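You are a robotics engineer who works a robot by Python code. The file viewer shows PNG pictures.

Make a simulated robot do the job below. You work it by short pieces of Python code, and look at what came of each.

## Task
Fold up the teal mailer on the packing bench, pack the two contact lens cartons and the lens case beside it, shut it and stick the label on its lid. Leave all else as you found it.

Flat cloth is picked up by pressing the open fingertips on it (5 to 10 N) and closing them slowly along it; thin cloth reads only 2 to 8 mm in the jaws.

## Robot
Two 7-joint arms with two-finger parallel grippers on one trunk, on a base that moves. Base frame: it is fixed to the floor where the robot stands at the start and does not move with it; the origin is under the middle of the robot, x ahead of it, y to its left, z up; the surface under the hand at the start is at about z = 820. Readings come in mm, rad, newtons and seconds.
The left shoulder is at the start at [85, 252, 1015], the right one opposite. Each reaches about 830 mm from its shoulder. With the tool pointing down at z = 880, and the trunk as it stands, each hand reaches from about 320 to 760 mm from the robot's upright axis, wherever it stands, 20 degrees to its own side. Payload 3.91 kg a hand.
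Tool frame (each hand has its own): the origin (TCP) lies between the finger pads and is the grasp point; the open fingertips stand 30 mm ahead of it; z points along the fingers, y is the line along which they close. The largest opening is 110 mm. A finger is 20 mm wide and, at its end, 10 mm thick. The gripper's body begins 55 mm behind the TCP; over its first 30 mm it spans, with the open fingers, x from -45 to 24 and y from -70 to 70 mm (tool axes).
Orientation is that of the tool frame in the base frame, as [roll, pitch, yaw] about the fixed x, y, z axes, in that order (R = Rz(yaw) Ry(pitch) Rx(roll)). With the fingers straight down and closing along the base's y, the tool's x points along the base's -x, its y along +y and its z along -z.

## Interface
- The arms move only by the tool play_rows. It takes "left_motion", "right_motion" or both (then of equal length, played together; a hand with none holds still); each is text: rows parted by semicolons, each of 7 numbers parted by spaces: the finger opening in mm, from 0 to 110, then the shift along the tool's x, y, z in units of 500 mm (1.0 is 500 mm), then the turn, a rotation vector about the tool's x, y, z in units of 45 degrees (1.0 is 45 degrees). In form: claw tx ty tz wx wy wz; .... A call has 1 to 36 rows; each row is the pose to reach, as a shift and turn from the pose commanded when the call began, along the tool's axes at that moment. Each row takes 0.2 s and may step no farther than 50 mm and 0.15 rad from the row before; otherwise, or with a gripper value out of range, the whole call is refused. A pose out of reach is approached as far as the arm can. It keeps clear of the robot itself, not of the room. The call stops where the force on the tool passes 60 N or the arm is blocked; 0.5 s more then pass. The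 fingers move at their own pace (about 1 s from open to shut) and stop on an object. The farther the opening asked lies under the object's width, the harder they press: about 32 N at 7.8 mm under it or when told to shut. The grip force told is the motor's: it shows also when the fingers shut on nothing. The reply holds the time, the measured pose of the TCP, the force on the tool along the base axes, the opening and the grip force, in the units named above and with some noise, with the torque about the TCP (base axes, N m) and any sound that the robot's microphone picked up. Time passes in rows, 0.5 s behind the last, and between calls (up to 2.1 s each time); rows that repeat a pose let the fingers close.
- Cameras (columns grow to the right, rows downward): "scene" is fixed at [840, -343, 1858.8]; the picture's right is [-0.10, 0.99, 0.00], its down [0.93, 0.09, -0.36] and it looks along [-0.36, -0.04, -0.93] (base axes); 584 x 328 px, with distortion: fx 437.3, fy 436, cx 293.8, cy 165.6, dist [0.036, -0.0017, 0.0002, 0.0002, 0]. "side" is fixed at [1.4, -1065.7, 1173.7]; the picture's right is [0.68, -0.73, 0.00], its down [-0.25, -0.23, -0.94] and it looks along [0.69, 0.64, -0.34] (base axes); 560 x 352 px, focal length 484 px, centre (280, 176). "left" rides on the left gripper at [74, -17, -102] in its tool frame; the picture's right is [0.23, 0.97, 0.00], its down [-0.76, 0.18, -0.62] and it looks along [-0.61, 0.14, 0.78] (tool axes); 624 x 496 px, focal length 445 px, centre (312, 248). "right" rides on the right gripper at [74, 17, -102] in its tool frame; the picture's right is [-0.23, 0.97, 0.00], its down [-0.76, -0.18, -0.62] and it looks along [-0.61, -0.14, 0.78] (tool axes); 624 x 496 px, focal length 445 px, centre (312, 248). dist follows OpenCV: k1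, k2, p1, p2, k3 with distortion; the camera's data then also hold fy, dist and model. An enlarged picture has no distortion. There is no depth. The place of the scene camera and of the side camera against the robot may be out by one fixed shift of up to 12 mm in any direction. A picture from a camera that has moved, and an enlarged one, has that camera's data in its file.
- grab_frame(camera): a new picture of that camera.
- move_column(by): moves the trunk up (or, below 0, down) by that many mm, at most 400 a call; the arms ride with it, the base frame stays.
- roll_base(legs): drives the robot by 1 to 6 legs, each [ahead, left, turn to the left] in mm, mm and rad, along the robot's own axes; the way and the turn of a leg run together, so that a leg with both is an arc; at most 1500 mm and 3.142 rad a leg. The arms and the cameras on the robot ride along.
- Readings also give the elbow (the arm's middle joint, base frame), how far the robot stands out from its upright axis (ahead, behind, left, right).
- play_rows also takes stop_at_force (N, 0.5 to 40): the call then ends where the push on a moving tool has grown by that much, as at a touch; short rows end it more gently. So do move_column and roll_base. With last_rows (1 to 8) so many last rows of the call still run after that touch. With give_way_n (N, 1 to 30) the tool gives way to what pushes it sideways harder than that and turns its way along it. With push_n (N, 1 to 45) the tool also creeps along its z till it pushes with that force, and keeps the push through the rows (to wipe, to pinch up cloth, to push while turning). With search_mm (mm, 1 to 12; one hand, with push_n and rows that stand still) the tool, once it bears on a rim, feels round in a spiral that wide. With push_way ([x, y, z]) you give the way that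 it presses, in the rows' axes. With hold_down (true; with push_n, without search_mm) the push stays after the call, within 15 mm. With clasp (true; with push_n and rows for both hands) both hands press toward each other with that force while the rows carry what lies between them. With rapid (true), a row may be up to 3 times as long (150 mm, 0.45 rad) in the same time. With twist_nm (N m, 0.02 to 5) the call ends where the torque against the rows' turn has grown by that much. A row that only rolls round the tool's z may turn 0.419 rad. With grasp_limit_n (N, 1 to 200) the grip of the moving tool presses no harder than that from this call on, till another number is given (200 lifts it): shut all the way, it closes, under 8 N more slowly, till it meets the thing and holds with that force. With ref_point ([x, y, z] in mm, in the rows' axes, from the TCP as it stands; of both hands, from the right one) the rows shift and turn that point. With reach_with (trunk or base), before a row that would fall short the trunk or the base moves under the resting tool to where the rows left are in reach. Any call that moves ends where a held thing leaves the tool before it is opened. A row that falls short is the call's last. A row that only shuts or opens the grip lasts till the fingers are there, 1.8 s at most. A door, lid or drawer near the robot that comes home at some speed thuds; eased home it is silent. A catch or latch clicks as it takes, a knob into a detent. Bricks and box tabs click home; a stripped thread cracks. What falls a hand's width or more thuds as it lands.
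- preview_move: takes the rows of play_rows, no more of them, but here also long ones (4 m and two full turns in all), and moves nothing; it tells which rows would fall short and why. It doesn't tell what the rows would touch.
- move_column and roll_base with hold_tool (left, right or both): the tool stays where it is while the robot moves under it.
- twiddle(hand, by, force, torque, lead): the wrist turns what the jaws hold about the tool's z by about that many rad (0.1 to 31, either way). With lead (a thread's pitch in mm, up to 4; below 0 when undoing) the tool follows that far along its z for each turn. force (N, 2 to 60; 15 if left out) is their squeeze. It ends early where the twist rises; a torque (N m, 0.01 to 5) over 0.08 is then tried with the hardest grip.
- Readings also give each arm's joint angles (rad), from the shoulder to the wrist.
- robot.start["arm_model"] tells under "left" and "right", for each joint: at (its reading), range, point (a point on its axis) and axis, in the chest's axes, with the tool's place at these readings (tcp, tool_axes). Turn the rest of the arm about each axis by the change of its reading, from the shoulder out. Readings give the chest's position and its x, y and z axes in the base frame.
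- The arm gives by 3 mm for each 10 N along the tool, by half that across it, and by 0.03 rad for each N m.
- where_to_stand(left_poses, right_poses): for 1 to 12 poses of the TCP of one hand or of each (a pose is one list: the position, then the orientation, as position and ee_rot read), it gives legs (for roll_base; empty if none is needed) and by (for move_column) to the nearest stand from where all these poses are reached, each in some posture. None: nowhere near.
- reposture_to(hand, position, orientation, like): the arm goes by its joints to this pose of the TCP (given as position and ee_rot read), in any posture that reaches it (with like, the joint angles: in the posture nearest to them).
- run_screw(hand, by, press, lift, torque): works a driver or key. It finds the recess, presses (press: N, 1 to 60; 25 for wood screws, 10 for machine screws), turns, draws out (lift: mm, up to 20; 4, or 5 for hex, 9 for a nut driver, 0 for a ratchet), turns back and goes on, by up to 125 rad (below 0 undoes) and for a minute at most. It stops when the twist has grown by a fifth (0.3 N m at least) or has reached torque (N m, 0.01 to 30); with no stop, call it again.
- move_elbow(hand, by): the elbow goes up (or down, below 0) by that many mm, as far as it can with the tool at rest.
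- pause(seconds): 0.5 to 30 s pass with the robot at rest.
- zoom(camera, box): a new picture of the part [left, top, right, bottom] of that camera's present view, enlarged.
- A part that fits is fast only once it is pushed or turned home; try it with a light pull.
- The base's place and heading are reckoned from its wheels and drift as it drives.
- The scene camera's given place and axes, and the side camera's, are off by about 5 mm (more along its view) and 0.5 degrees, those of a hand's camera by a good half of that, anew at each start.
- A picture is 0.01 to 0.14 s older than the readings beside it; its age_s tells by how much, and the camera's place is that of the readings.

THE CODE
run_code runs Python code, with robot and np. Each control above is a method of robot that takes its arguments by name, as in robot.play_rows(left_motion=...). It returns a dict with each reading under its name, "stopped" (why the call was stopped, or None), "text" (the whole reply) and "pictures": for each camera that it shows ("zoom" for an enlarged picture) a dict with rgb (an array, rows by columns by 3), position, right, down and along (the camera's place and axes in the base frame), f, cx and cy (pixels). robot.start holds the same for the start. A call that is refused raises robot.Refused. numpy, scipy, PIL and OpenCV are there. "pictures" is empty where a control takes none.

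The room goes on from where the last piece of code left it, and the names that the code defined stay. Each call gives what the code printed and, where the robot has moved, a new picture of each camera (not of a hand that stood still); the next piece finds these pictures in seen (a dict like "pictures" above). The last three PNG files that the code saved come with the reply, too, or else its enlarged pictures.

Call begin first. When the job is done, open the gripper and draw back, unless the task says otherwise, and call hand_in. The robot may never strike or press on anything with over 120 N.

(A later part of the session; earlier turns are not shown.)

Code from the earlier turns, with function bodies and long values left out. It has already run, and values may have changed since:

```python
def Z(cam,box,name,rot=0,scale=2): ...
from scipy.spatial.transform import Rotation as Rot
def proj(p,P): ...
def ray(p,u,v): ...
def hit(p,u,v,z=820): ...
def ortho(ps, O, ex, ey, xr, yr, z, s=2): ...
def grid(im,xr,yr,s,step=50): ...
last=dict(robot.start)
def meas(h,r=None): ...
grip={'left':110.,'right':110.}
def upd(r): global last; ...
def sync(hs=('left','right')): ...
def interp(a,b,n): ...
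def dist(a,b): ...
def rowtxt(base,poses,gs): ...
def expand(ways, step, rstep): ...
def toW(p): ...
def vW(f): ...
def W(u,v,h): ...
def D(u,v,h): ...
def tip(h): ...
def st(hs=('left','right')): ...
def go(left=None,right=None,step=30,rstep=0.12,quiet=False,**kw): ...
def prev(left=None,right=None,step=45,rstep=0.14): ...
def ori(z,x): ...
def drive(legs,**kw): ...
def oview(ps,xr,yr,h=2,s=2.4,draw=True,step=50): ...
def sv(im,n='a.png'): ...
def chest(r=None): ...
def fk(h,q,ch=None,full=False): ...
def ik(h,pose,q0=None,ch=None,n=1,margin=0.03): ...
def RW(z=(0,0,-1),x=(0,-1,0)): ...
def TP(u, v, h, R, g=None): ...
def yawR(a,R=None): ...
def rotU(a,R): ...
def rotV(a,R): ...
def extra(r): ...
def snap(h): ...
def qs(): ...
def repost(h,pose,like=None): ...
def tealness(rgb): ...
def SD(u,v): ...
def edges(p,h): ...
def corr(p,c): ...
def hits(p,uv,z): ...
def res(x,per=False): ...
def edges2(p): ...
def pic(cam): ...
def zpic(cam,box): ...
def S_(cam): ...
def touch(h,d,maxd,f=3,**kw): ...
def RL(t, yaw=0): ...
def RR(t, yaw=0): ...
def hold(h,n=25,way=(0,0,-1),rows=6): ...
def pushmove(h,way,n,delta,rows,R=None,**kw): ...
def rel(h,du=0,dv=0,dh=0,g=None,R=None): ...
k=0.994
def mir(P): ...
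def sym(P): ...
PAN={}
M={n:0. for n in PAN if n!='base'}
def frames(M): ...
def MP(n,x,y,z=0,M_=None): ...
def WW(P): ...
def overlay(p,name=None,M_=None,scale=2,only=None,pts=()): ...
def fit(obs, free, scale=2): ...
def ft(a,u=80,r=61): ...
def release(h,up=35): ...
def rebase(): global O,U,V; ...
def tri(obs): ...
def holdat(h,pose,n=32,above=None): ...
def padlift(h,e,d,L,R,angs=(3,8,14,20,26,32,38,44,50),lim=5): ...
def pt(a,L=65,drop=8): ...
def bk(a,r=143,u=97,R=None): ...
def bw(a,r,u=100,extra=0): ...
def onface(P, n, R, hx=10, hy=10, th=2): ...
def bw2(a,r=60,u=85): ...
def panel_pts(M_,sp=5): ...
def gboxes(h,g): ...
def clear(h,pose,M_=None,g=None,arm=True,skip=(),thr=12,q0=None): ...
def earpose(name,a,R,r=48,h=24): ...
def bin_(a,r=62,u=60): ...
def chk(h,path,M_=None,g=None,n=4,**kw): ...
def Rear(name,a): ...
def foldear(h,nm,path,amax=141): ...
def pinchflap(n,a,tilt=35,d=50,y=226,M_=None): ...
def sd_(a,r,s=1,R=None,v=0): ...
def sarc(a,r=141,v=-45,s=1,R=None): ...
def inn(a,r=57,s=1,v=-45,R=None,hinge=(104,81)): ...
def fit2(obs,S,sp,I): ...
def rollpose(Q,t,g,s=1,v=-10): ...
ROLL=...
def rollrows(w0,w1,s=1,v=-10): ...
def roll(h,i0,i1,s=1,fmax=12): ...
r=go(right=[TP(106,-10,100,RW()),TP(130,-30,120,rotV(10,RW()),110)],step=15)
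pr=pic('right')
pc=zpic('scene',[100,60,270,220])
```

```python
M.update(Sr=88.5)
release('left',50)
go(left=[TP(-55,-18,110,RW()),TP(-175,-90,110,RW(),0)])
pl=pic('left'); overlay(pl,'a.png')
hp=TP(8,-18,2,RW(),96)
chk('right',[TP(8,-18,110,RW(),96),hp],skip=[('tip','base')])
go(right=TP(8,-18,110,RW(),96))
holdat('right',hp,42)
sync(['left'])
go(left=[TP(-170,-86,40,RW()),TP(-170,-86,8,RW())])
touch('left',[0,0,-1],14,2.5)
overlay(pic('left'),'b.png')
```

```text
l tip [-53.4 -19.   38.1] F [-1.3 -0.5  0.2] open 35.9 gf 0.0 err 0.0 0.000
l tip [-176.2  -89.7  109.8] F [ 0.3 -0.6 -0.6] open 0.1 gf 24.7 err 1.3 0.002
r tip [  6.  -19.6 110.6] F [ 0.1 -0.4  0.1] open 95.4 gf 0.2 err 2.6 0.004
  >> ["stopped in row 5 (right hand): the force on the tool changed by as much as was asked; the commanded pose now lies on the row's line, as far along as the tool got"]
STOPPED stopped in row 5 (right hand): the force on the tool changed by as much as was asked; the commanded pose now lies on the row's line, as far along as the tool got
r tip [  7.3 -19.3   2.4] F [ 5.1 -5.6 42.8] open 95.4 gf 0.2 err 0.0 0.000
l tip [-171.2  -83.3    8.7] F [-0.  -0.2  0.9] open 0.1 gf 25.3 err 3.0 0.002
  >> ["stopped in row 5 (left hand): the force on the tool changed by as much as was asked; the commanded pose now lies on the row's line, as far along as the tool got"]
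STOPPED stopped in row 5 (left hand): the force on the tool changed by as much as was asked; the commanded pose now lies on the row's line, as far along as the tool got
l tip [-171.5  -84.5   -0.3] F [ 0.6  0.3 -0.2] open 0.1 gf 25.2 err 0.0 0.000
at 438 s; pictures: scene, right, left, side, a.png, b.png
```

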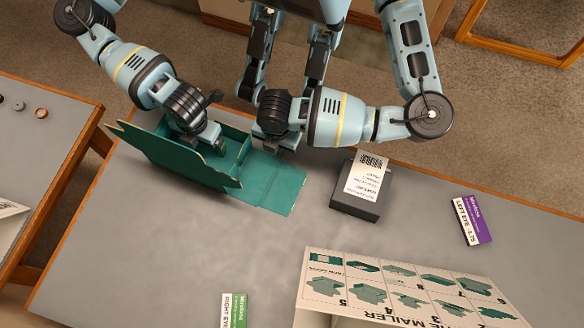

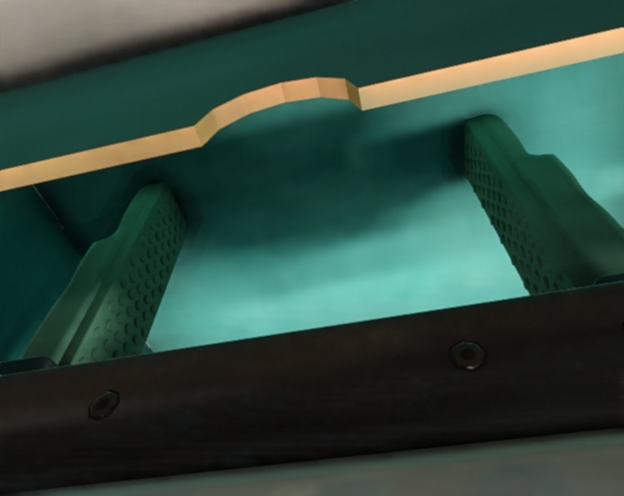

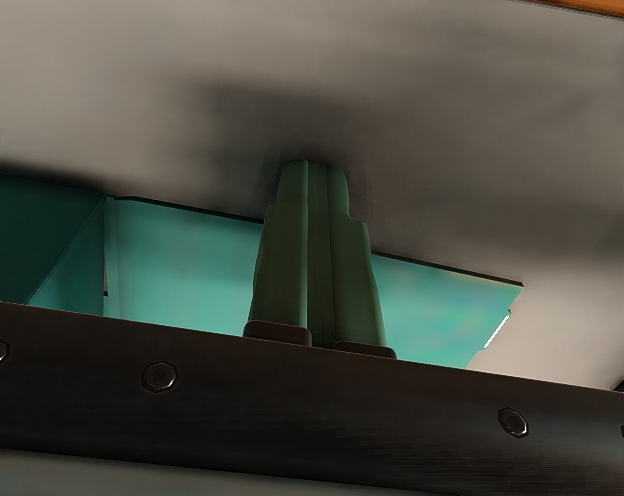

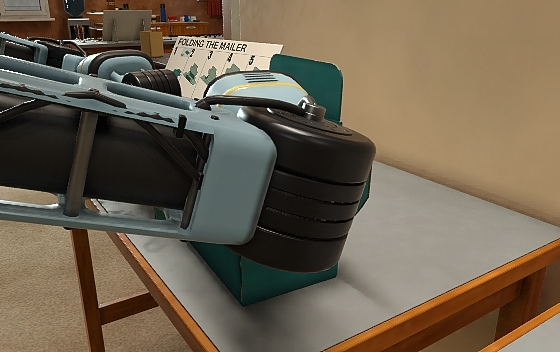

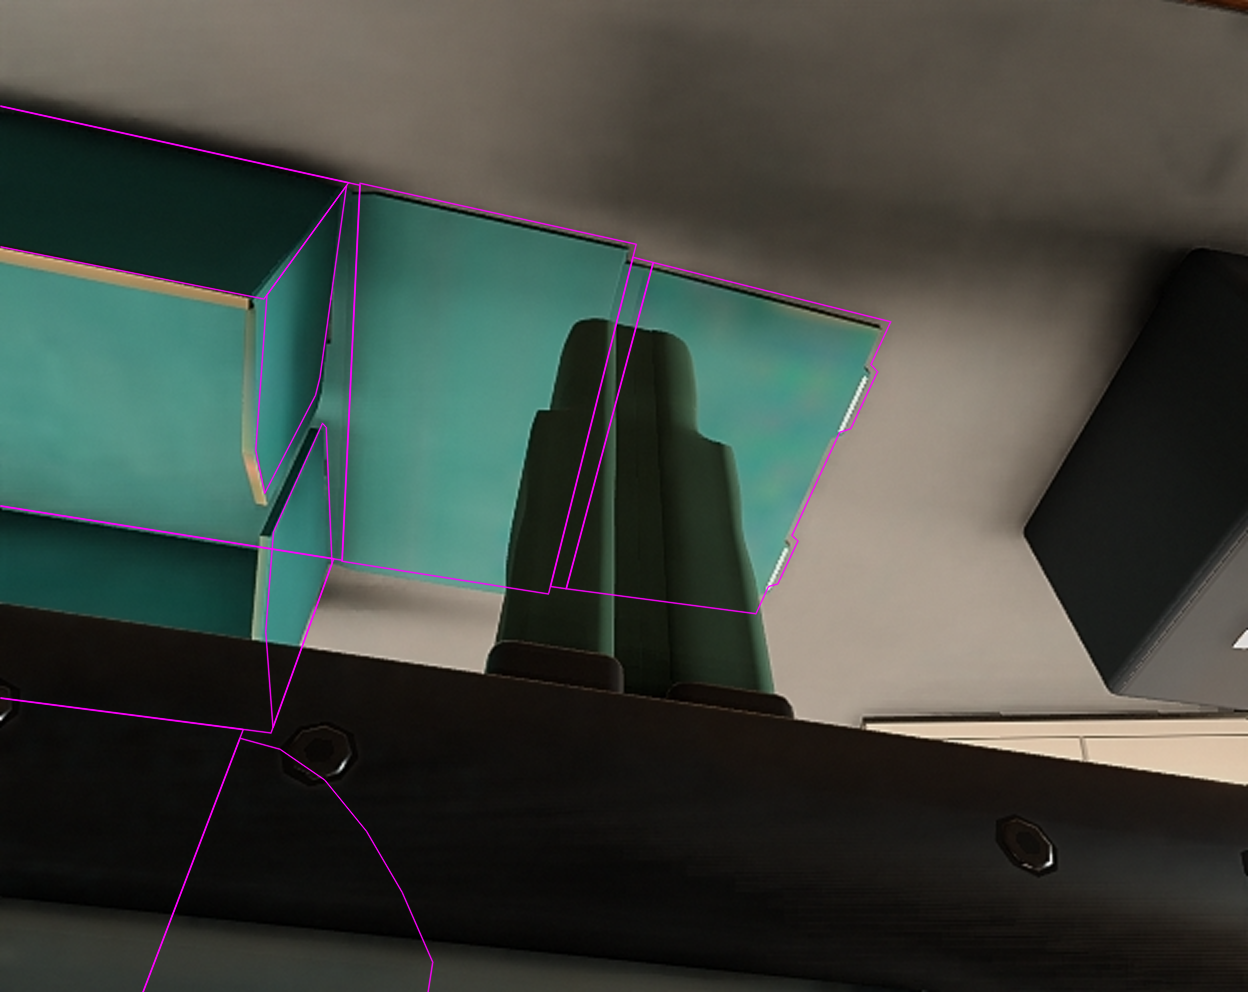

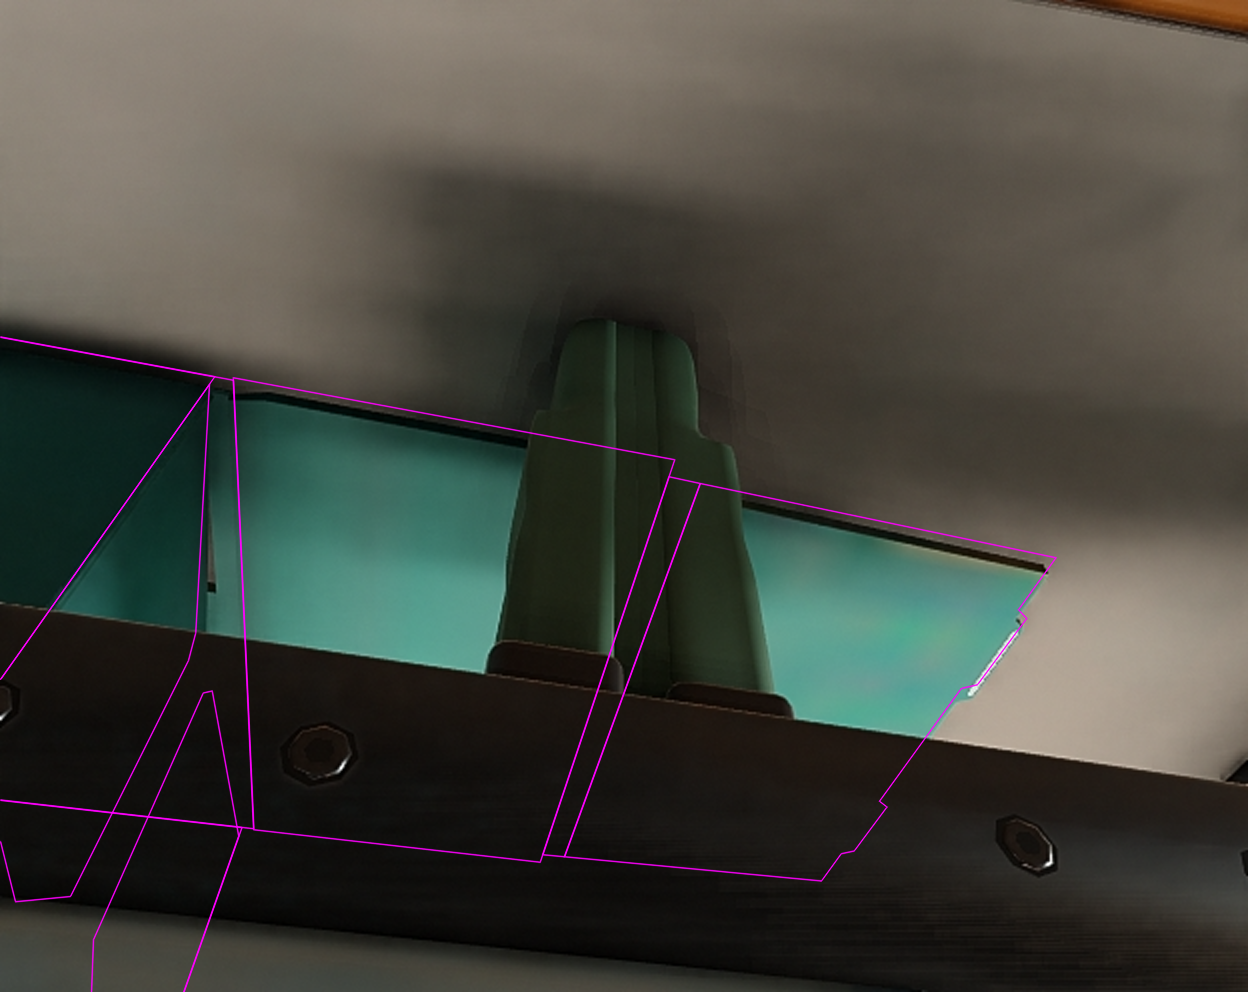

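```python
M.update(u=1.2,v=1.8); rebase()
go(left=rel('left',0,4,-0.3),step=2)
for i in range(8):
    go(left=[rel('left',0,1,0)]*2)
    if vW(last['left_mean force'])[1]<-5: break
go(left=[rel('left',0,0,-0.8)]*2)
t0=tip('left'); r0=-108.3-t0[0]; print(r0)
r=go(left=[rel('left',r0*(1-np.cos(a)),0.5*min(1,a*5),r0*np.sin(a)) for a in np.radians([3,8,14,20,26,32,38,44])])
overlay(pic('left'),'a.png',dict(M,Sl=44))
```

```text
l tip [-172.8  -81.3   -0.3] F [-0.5  0.7  1.6] open 0.1 gf 24.8 err 1.1 0.000
l tip [-172.8  -81.3   -0.3] F [-1.1 -2.   3.3] open 0.1 gf 25.0 err 0.4 0.002
l tip [-172.8  -81.2   -0.3] F [-0.3 -2.5  2. ] open 0.1 gf 24.9 err 0.9 0.002
l tip [-171.3  -78.8   -1.6] F [-0.3 -2.5  2.3] open 0.1 gf 24.9 err 1.8 0.002
l tip [-171.4  -78.6   -1.6] F [-0.3 -3.9  2.8] open 0.1 gf 24.8 err 1.7 0.002
l tip [-171.4  -78.5   -1.5] F [-1.6 -6.1  3.4] open 0.1 gf 25.0 err 1.9 0.006
l tip [-171.2  -79.5   -0.4] F [-0.7 -7.8  2.8] open 0.1 gf 24.7 err 3.3 0.011
l tip [-171.1  -79.4   -0.4] F [ 0.4 -7.3  3.4] open 0.1 gf 25.2 err 4.1 0.011
l tip [-1.722e+02 -7.900e+01 -1.000e-01] F [ 0.5 -9.6  2.8] open 0.1 gf 25.4 err 4.3 0.013
l tip [-172.8  -78.7   -0.7] F [-0.6 -8.5  5.1] open 0.1 gf 25.1 err 4.1 0.011
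64.53661618103742
l tip [-153.6  -73.8   42.9] F [0.9 0.5 0.9] open 0.1 gf 24.6 err 1.1 0.003
at 446 s; pictures: scene, left, side, a.png
```

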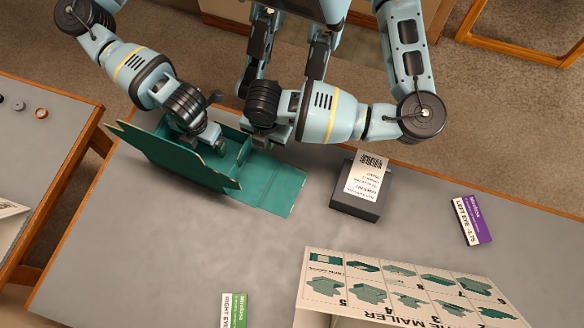

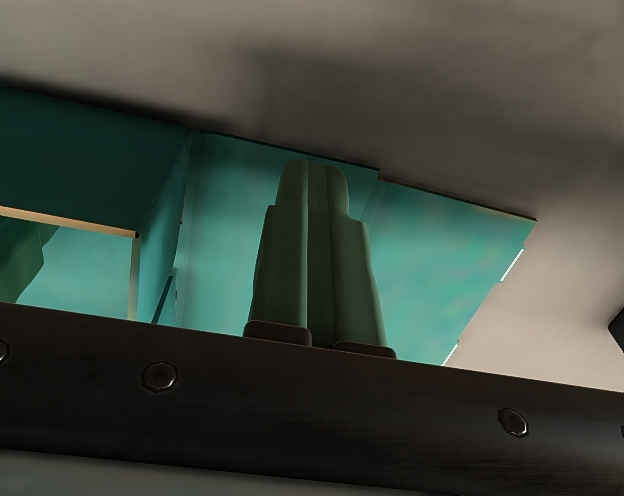

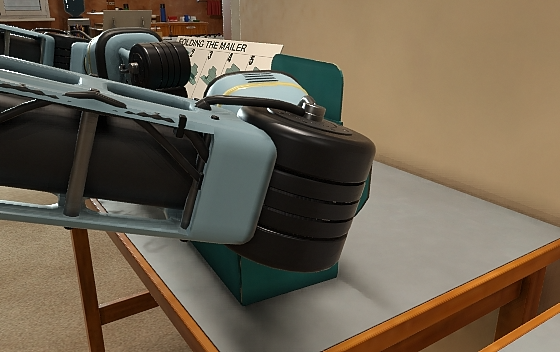

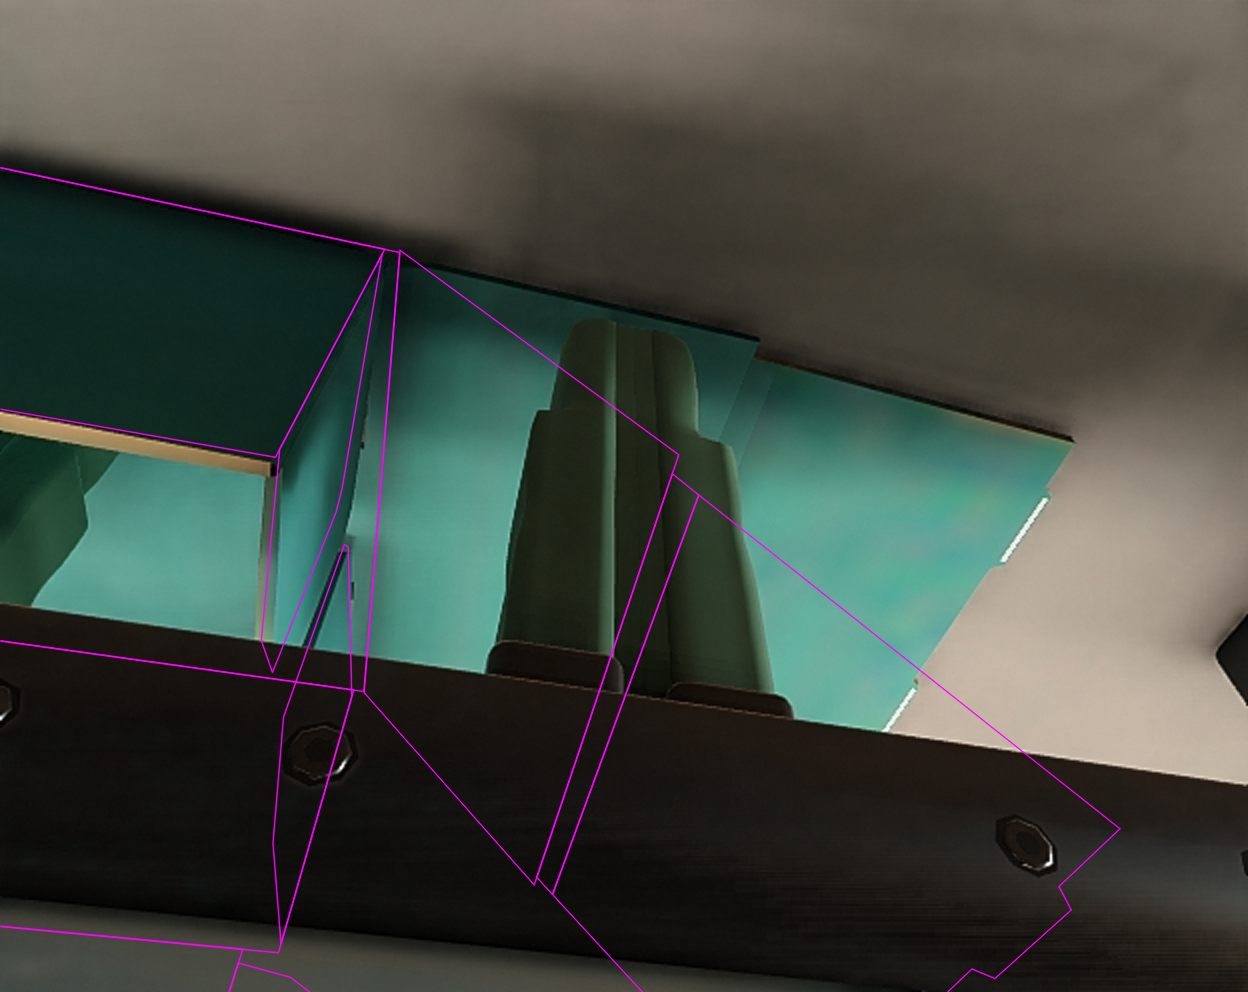

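```python
pl=pic('left')
fit([(pl,'Sl',-185.5,-70.5,757,341),(pl,'Il',-265.5,-64,1072,443),(pl,'F',-106,-143.5,274,470)],['u','v','yaw'])
rebase()
Rk=yawR(10,RL(0)); d=np.array([-np.sin(np.radians(10)),np.cos(np.radians(10))]); xk=np.array([d[1],-d[0]])
cA=np.array([-257,-63.8])-10*xk    # pad centre at contact
c=cA+d*(52-7)
Rk=Rot.from_rotvec(D(*np.cross([d[0],d[1],0],[0,0,1.]))*np.radians(0.4)).as_matrix()@Rk
go(left=[TP(-170,-75,70,RW()),TP(c[0],c[1],60,Rk,104)]); sync(['left'])
go(left=TP(c[0],c[1],8,Rk))
touch('left',[0,0,-1],14,2.5)
go(left=[rel('left',g=0)]*2,grasp_limit_n=3.2)
go(left=[rel('left',dh=-1.0)]*2)
overlay(pic('left'),'a.png')
```

```text
{'u': 1.2, 'v': 0.1, 'yaw': -1.1} res 3.8
l tip [-274.8  -19.9   59.4] F [ 0.2  0.6 -0.5] open 103.7 gf 0.0 err 1.5 0.001
l tip [-273.7  -21.1    9. ] F [-0.2 -0.6 -0.7] open 103.7 gf 0.0 err 1.4 0.004
  >> ["stopped in row 5 (left hand): the force on the tool changed by as much as was asked; the commanded pose now lies on the row's line, as far along as the tool got"]
STOPPED stopped in row 5 (left hand): the force on the tool changed by as much as was asked; the commanded pose now lies on the row's line, as far along as the tool got
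l tip [-2.734e+02 -2.160e+01 -1.000e-01] F [-0.4 -0.4 -0.2] open 103.7 gf 0.1 err 0.0 0.000
l tip [-272.6  -23.6   -0.6] F [ 0.1 -5.2 -0.2] open 80.2 gf 2.4 err 2.1 0.004
l tip [-272.7  -23.5   -0.7] F [ 0.2 -5.6  2.4] open 80.3 gf 2.6 err 1.9 0.004
at 458 s; pictures: scene, left, side, a.png
```

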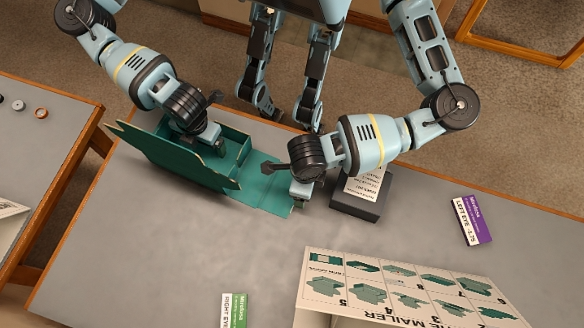

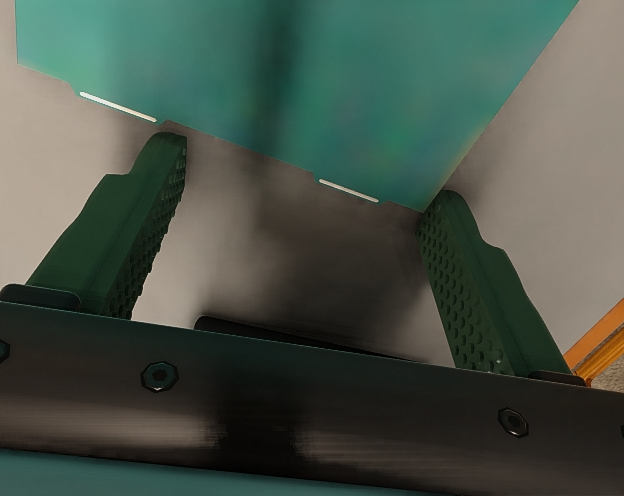

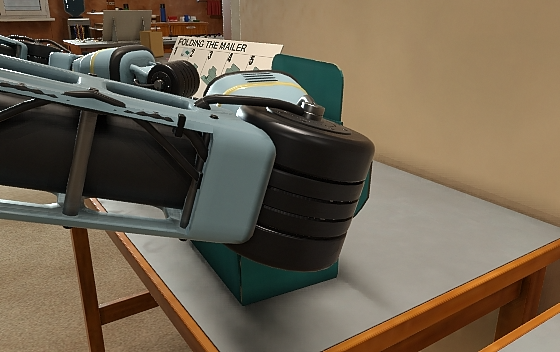

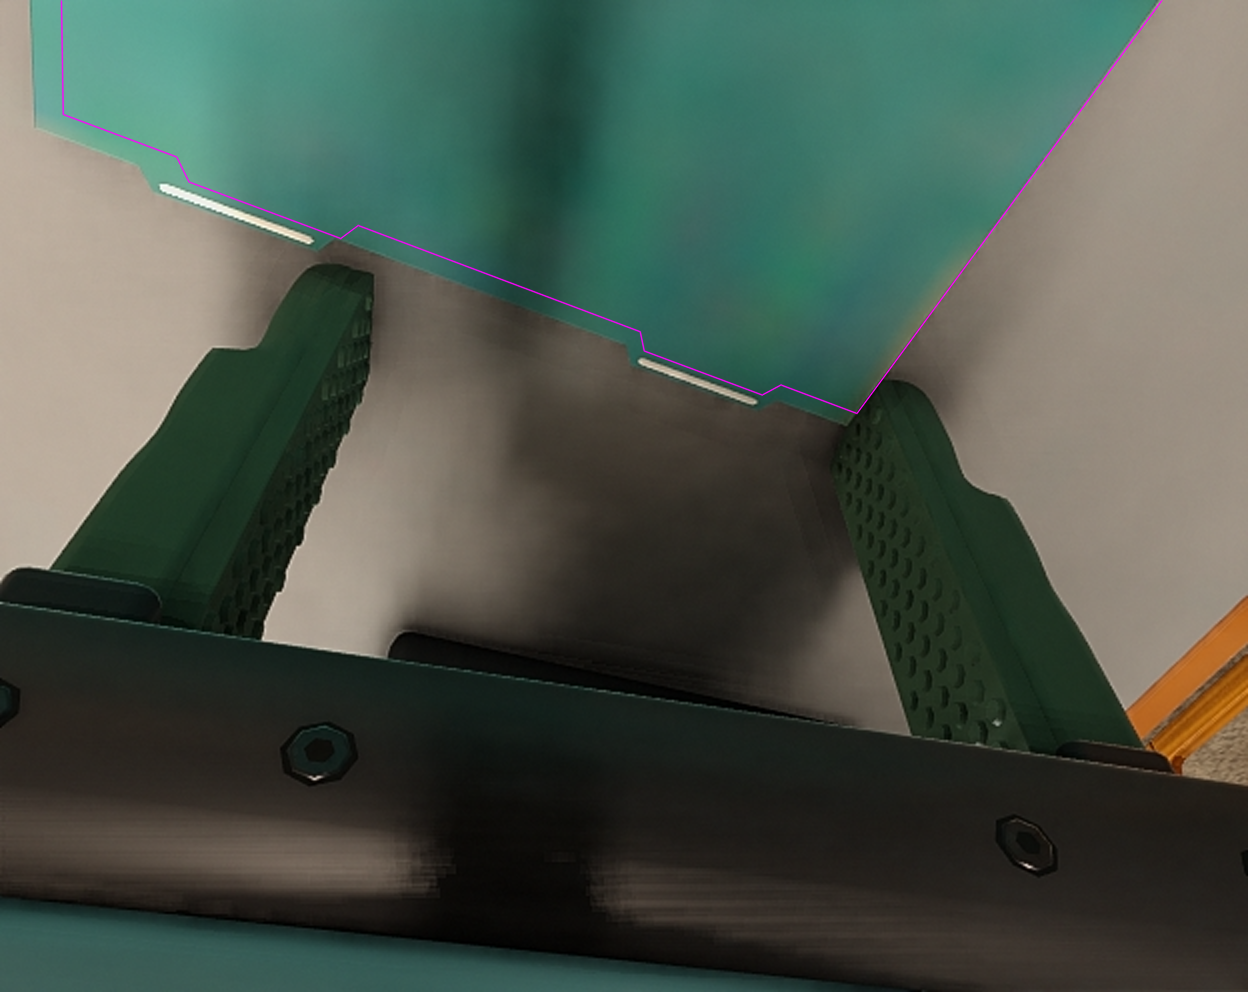

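```python
r0=149
r=go(left=[rel('left',r0*(1-np.cos(a))*1.03,0,r0*np.sin(a)) for a in np.radians([2,6,12,19,26,33,39,45,50])])
overlay(pic('left'),'a.png',dict(M,Sl=45,spl=5,Il=5))
overlay(zpic('scene',[160,70,330,230]),'b.png',dict(M,Sl=45,spl=5,Il=5))
```

```text
>> ['stops so far: 1, the hardest at 76 N', 'stopped in row 4 (right hand): the force on the tool passed its limit at 76 N (the readings are from after the stop); the commanded pose is now the measured one']
STOPPED stopped in row 4 (right hand): the force on the tool passed its limit at 76 N (the readings are from after the stop); the commanded pose is now the measured one
l tip [-273.6  -23.6   17.1] F [ 0.2 -0.6 -0.2] open 69.3 gf 0.0 err 0.0 0.000
at 463 s; hardest force stop 76 N; pictures: scene, left, side, a.png, b.png
```

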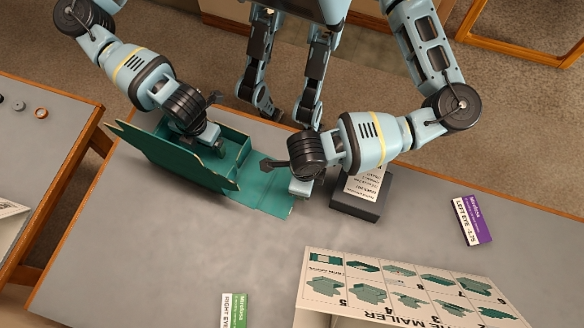

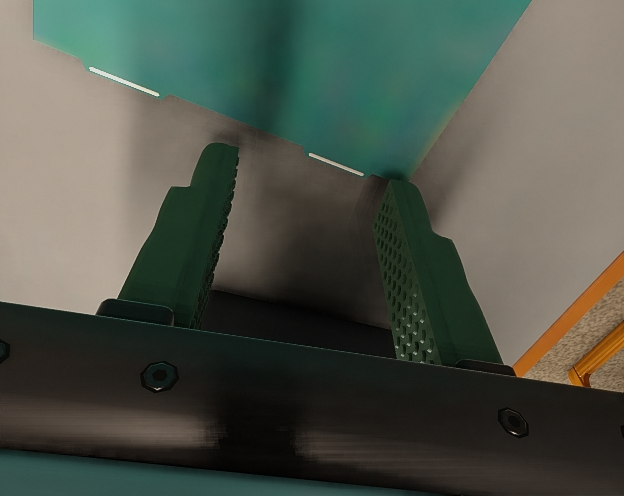

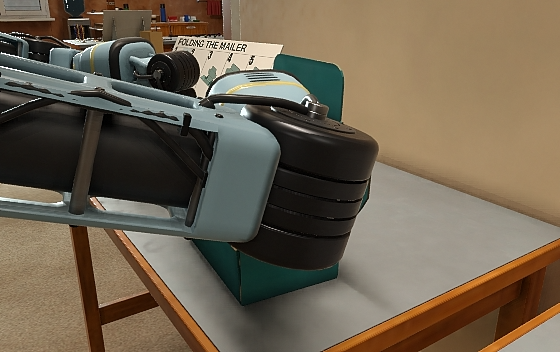

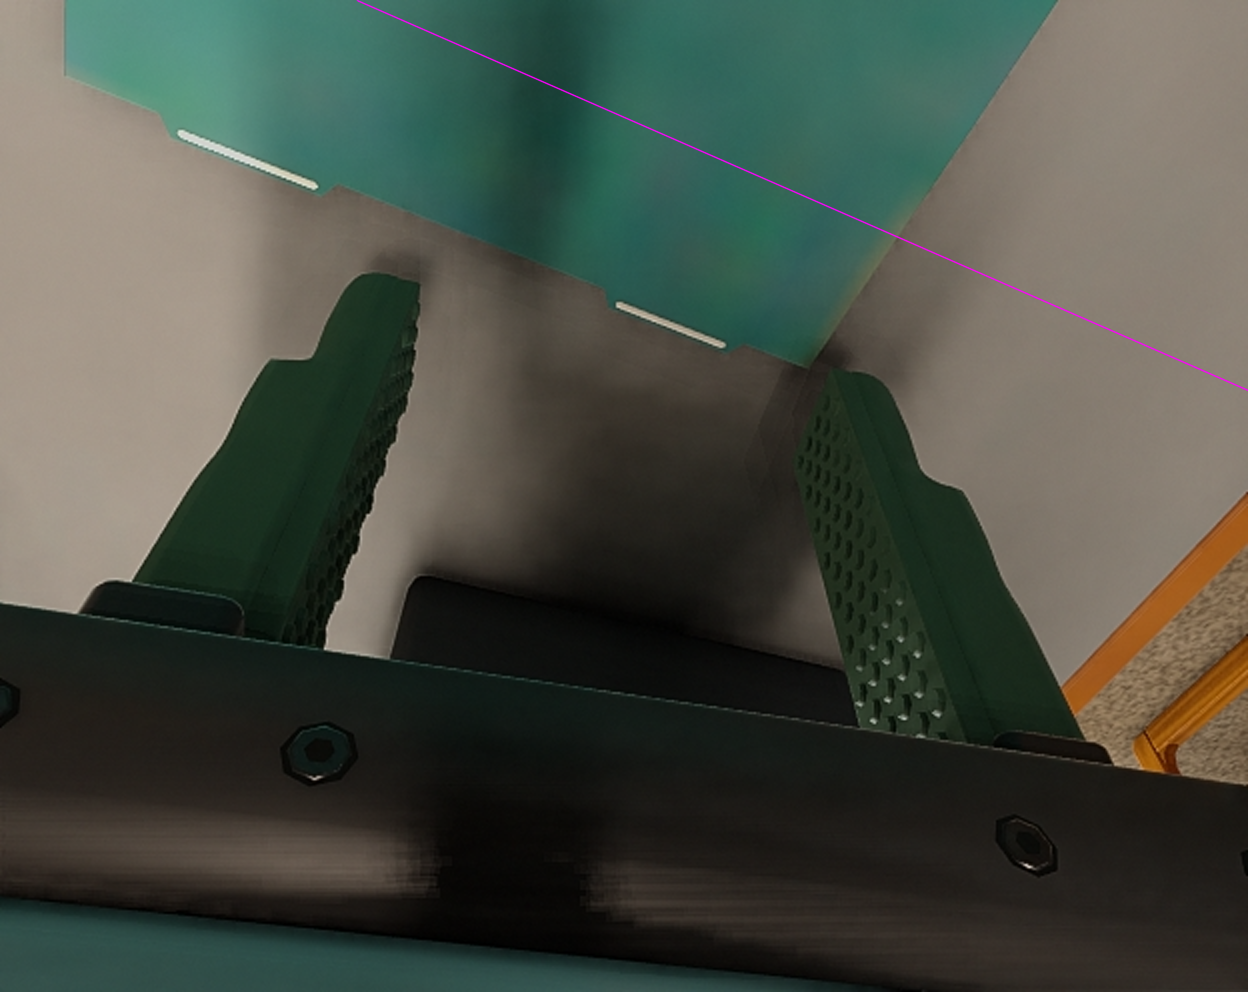

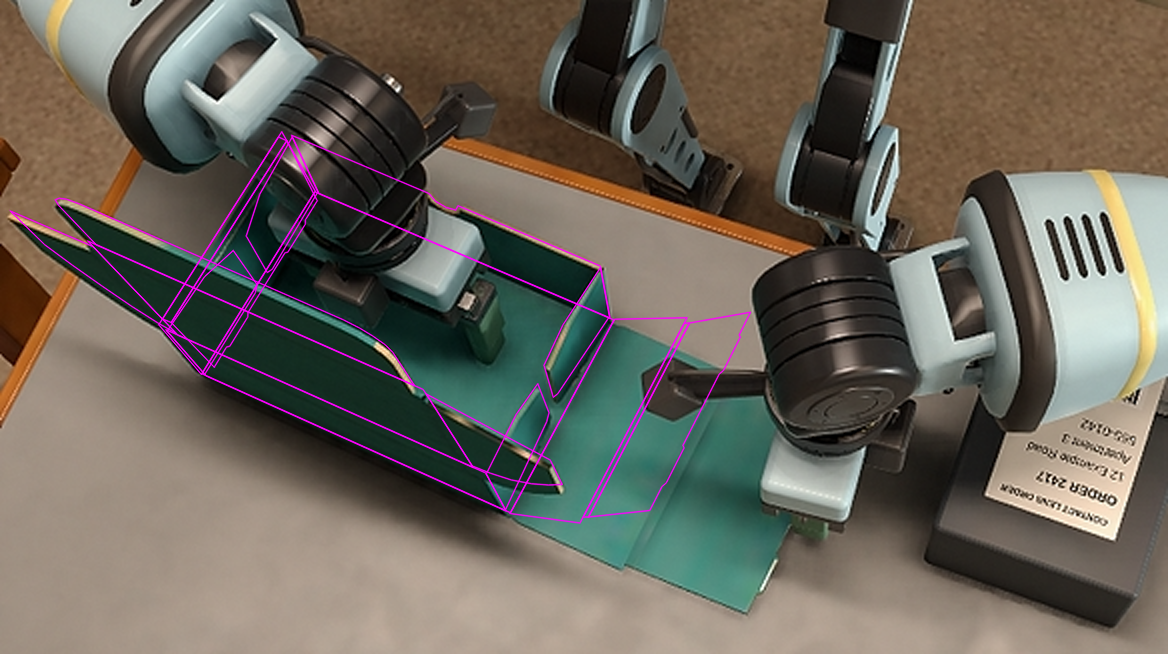

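```python
sync(); grip['left']=last['left_opening']; st()
go(left=[rel('left',-10,0,40,104)],grasp_limit_n=200,step=10)
release('right',25)
pl=pic('left'); overlay(pl,'a.png'); pc=zpic('scene',[100,60,330,230]); overlay(pc,'b.png')
print(last['trunk travel left (down, up)'],last['chest position'])
```

```text
l tip [-273.6  -23.6   17.1] F [ 0.2 -0.6 -0.2] open 69.3 gf 0.0 err 0.0 0.000
r tip [  4.7 -16.8   3.9] F [-0.4  1.2  1.1] open 95.5 gf 0.1 err 0.0 0.000
  >> ['stops so far: 1, the hardest at 76 N']
l tip [-282.   -23.4   56.2] F [-0.6 -0.2 -0.6] open 104.0 gf 0.0 err 1.8 0.005
r tip [  4.9 -17.3  26.4] F [-0.3  0.4  0.6] open 95.5 gf 0.1 err 0.0 0.000
[-412.0, 102.0] [11.9, -461.3, 1159.1]
at 468 s; pictures: scene, right, left, side, a.png, b.png
```

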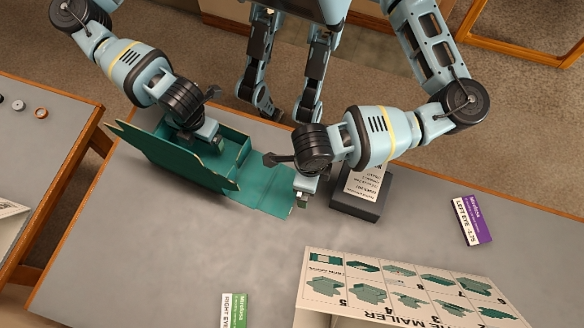

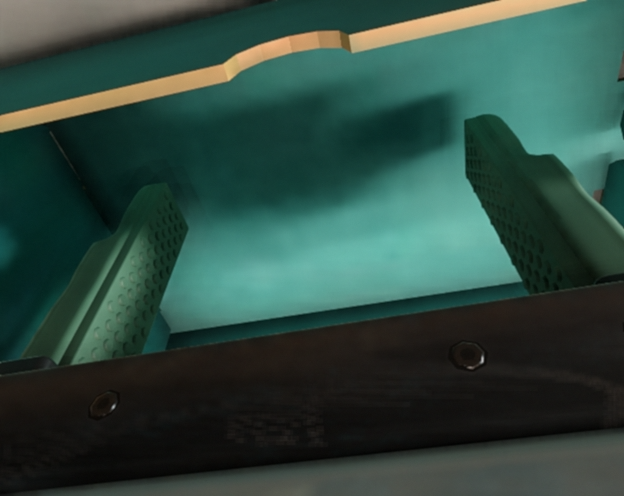

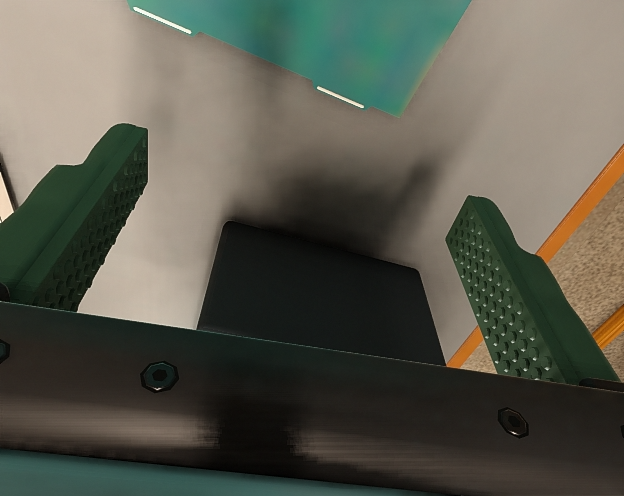

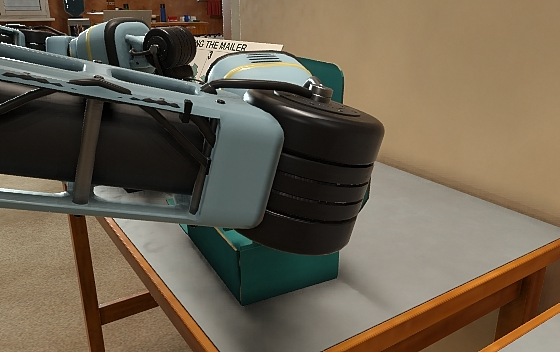

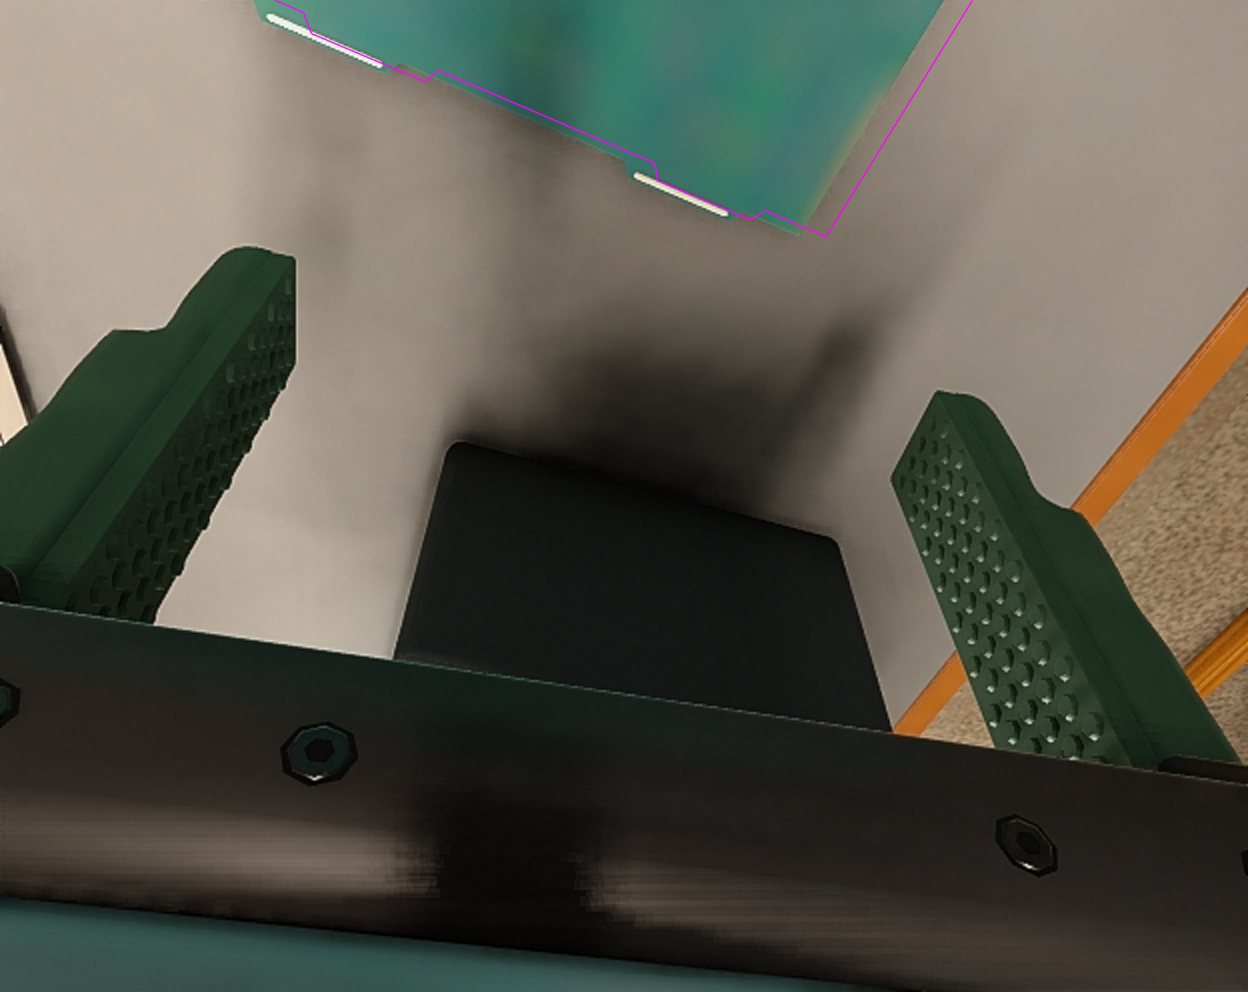

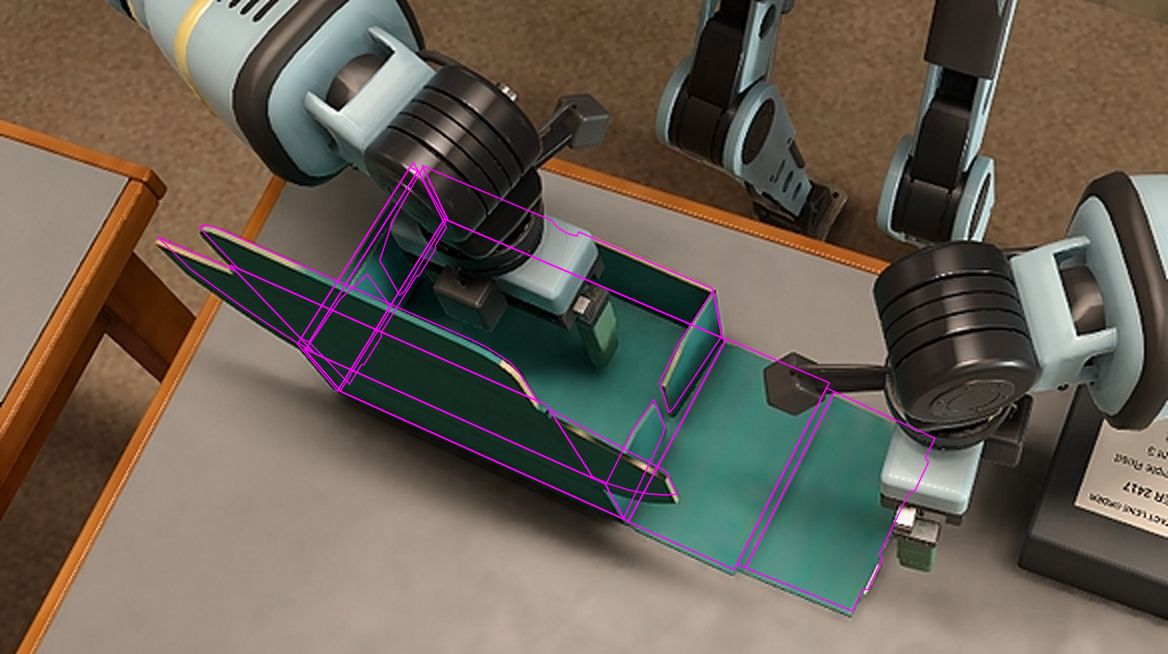

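```python
import inspect
print(M); print(ROLL); st()
```

```text
{'F': 88.5, 'B': 89, 'lid': -1.5, 'tuck': 0.0, 'eFr': 92, 'eBr': 90.5, 'Sr': 88.5, 'spr': 90, 'Ir': 90, 'dr': 4, 'eFl': 95, 'eBl': 93, 'Sl': 0.0, 'spl': 0.0, 'Il': 0.0, 'dl': 0.0, 'u': 0.0, 'v': 0.0, 'yaw': 0.0, 'h': 2.3}
[((214, 48), 50, 100, None), ((174, 55), 50, 100, None), ((133, 49), 50, 95, 133), ((112, 48), 45, 80, 157), ((111, 47), 35, 73, 173), ((111, 45), 25, 67, 189), ((111, 42), 15, 57, 207), ((110, 38), 8, 46, 224), ((109.8, 34), 3, 34, 241), ((109.8, 31), 0, 23, 257), ((109.8, 30), 0, 16, 266), ((109.8, 30), 0, 12, 266)]
l tip [-282.2  -23.2   56.1] F [-0.2  0.2 -0.8] open 104.0 gf 0.1 err 1.7 0.003
r tip [  4.9 -17.3  26.4] F [-0.3  0.4  0.6] open 95.5 gf 0.1 err 0.0 0.000
at 468 s; pictures: none, as the robot has not moved
```

```python
pl=pic('left'); pr=pic('right'); pc=zpic('scene',[100,60,330,230])
overlay(pl,'a.png'); overlay(pc,'b.png'); overlay(pr,'c.png')
for n,(par,a,b,poly) in PAN.items(): print(n,par,a,b,poly)
print(k)
```

```text
base None None None [(109, -70), (109, 70.5), (-109, 70.5), (-109, -70)]
F base (0, -70) (-1, 0) [(106, -70), (106, -143.5), (10, -143.5), (7, -136), (0, -133.5), (0, -133.5), (-7, -136), (-10, -143.5), (-106, -143.5), (-106, -70)]
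B base (0, 70.5) (1, 0) [(106, 70.5), (106, 146), (-106, 146), (-106, 70.5)]
lid B (0, 146) (1, 0) [(98, 146), (98, 282), (-98, 282), (-98, 146)]
tuck lid (0, 282) (1, 0) [(93, 282), (93, 330), (91, 338), (86, 344), (80, 348), (72, 350), (-72, 350), (-80, 348), (-86, 344), (-91, 338), (-93, 330), (-93, 282)]
eFr F (106, 0) (0, -1) [(106, -141.5), (148, -139), (171.5, -126), (171.5, -76), (167, -72.5), (106, -72.5)]
eBr B (106, 0) (0, -1) [(106, 73), (167, 73), (171.5, 77), (171.5, 128), (146, 141), (106, 144)]
Sr base (109, 0) (0, -1) [(109, -70.5), (185.5, -70.5), (185.5, 71), (109, 71)]
spr Sr (185.5, 0) (0, -1) [(185.5, -66.5), (191.5, -66.3), (191.5, 66.8), (185.5, 67)]
Ir spr (191.5, 0) (0, -1) [(191.5, -66.3), (265.5, -64), (265.5, -49), (268.5, -47), (268.5, -25), (265.5, -23), (265.5, 23), (268.5, 25), (268.5, 47), (265.5, 49), (265.5, 64), (191.5, 66.8)]
dr lid (97.5, 0) (0, -1) [(98, 149), (110, 151), (125, 159), (140, 173), (153, 189), (164, 206), (164, 251), (98, 275)]
eFl F (-106, 0) (0, 1) [(-106, -141.5), (-148, -139), (-171.5, -126), (-171.5, -76), (-167, -72.5), (-106, -72.5)]
eBl B (-106, 0) (0, 1) [(-106, 73), (-167, 73), (-171.5, 77), (-171.5, 128), (-146, 141), (-106, 144)]
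Sl base (-109, 0) (0, 1) [(-109, -70.5), (-185.5, -70.5), (-185.5, 71), (-109, 71)]
spl Sl (-185.5, 0) (0, 1) [(-185.5, -66.5), (-191.5, -66.3), (-191.5, 66.8), (-185.5, 67)]
Il spl (-191.5, 0) (0, 1) [(-191.5, -66.3), (-265.5, -64), (-265.5, -49), (-268.5, -47), (-268.5, -25), (-265.5, -23), (-265.5, 23), (-268.5, 25), (-268.5, 47), (-265.5, 49), (-265.5, 64), (-191.5, 66.8)]
dl lid (-97.5, 0) (0, 1) [(-98, 149), (-110, 151), (-125, 159), (-140, 173), (-153, 189), (-164, 206), (-164, 251), (-98, 275)]
0.994
at 468 s; pictures: a.png, b.png, c.png
```

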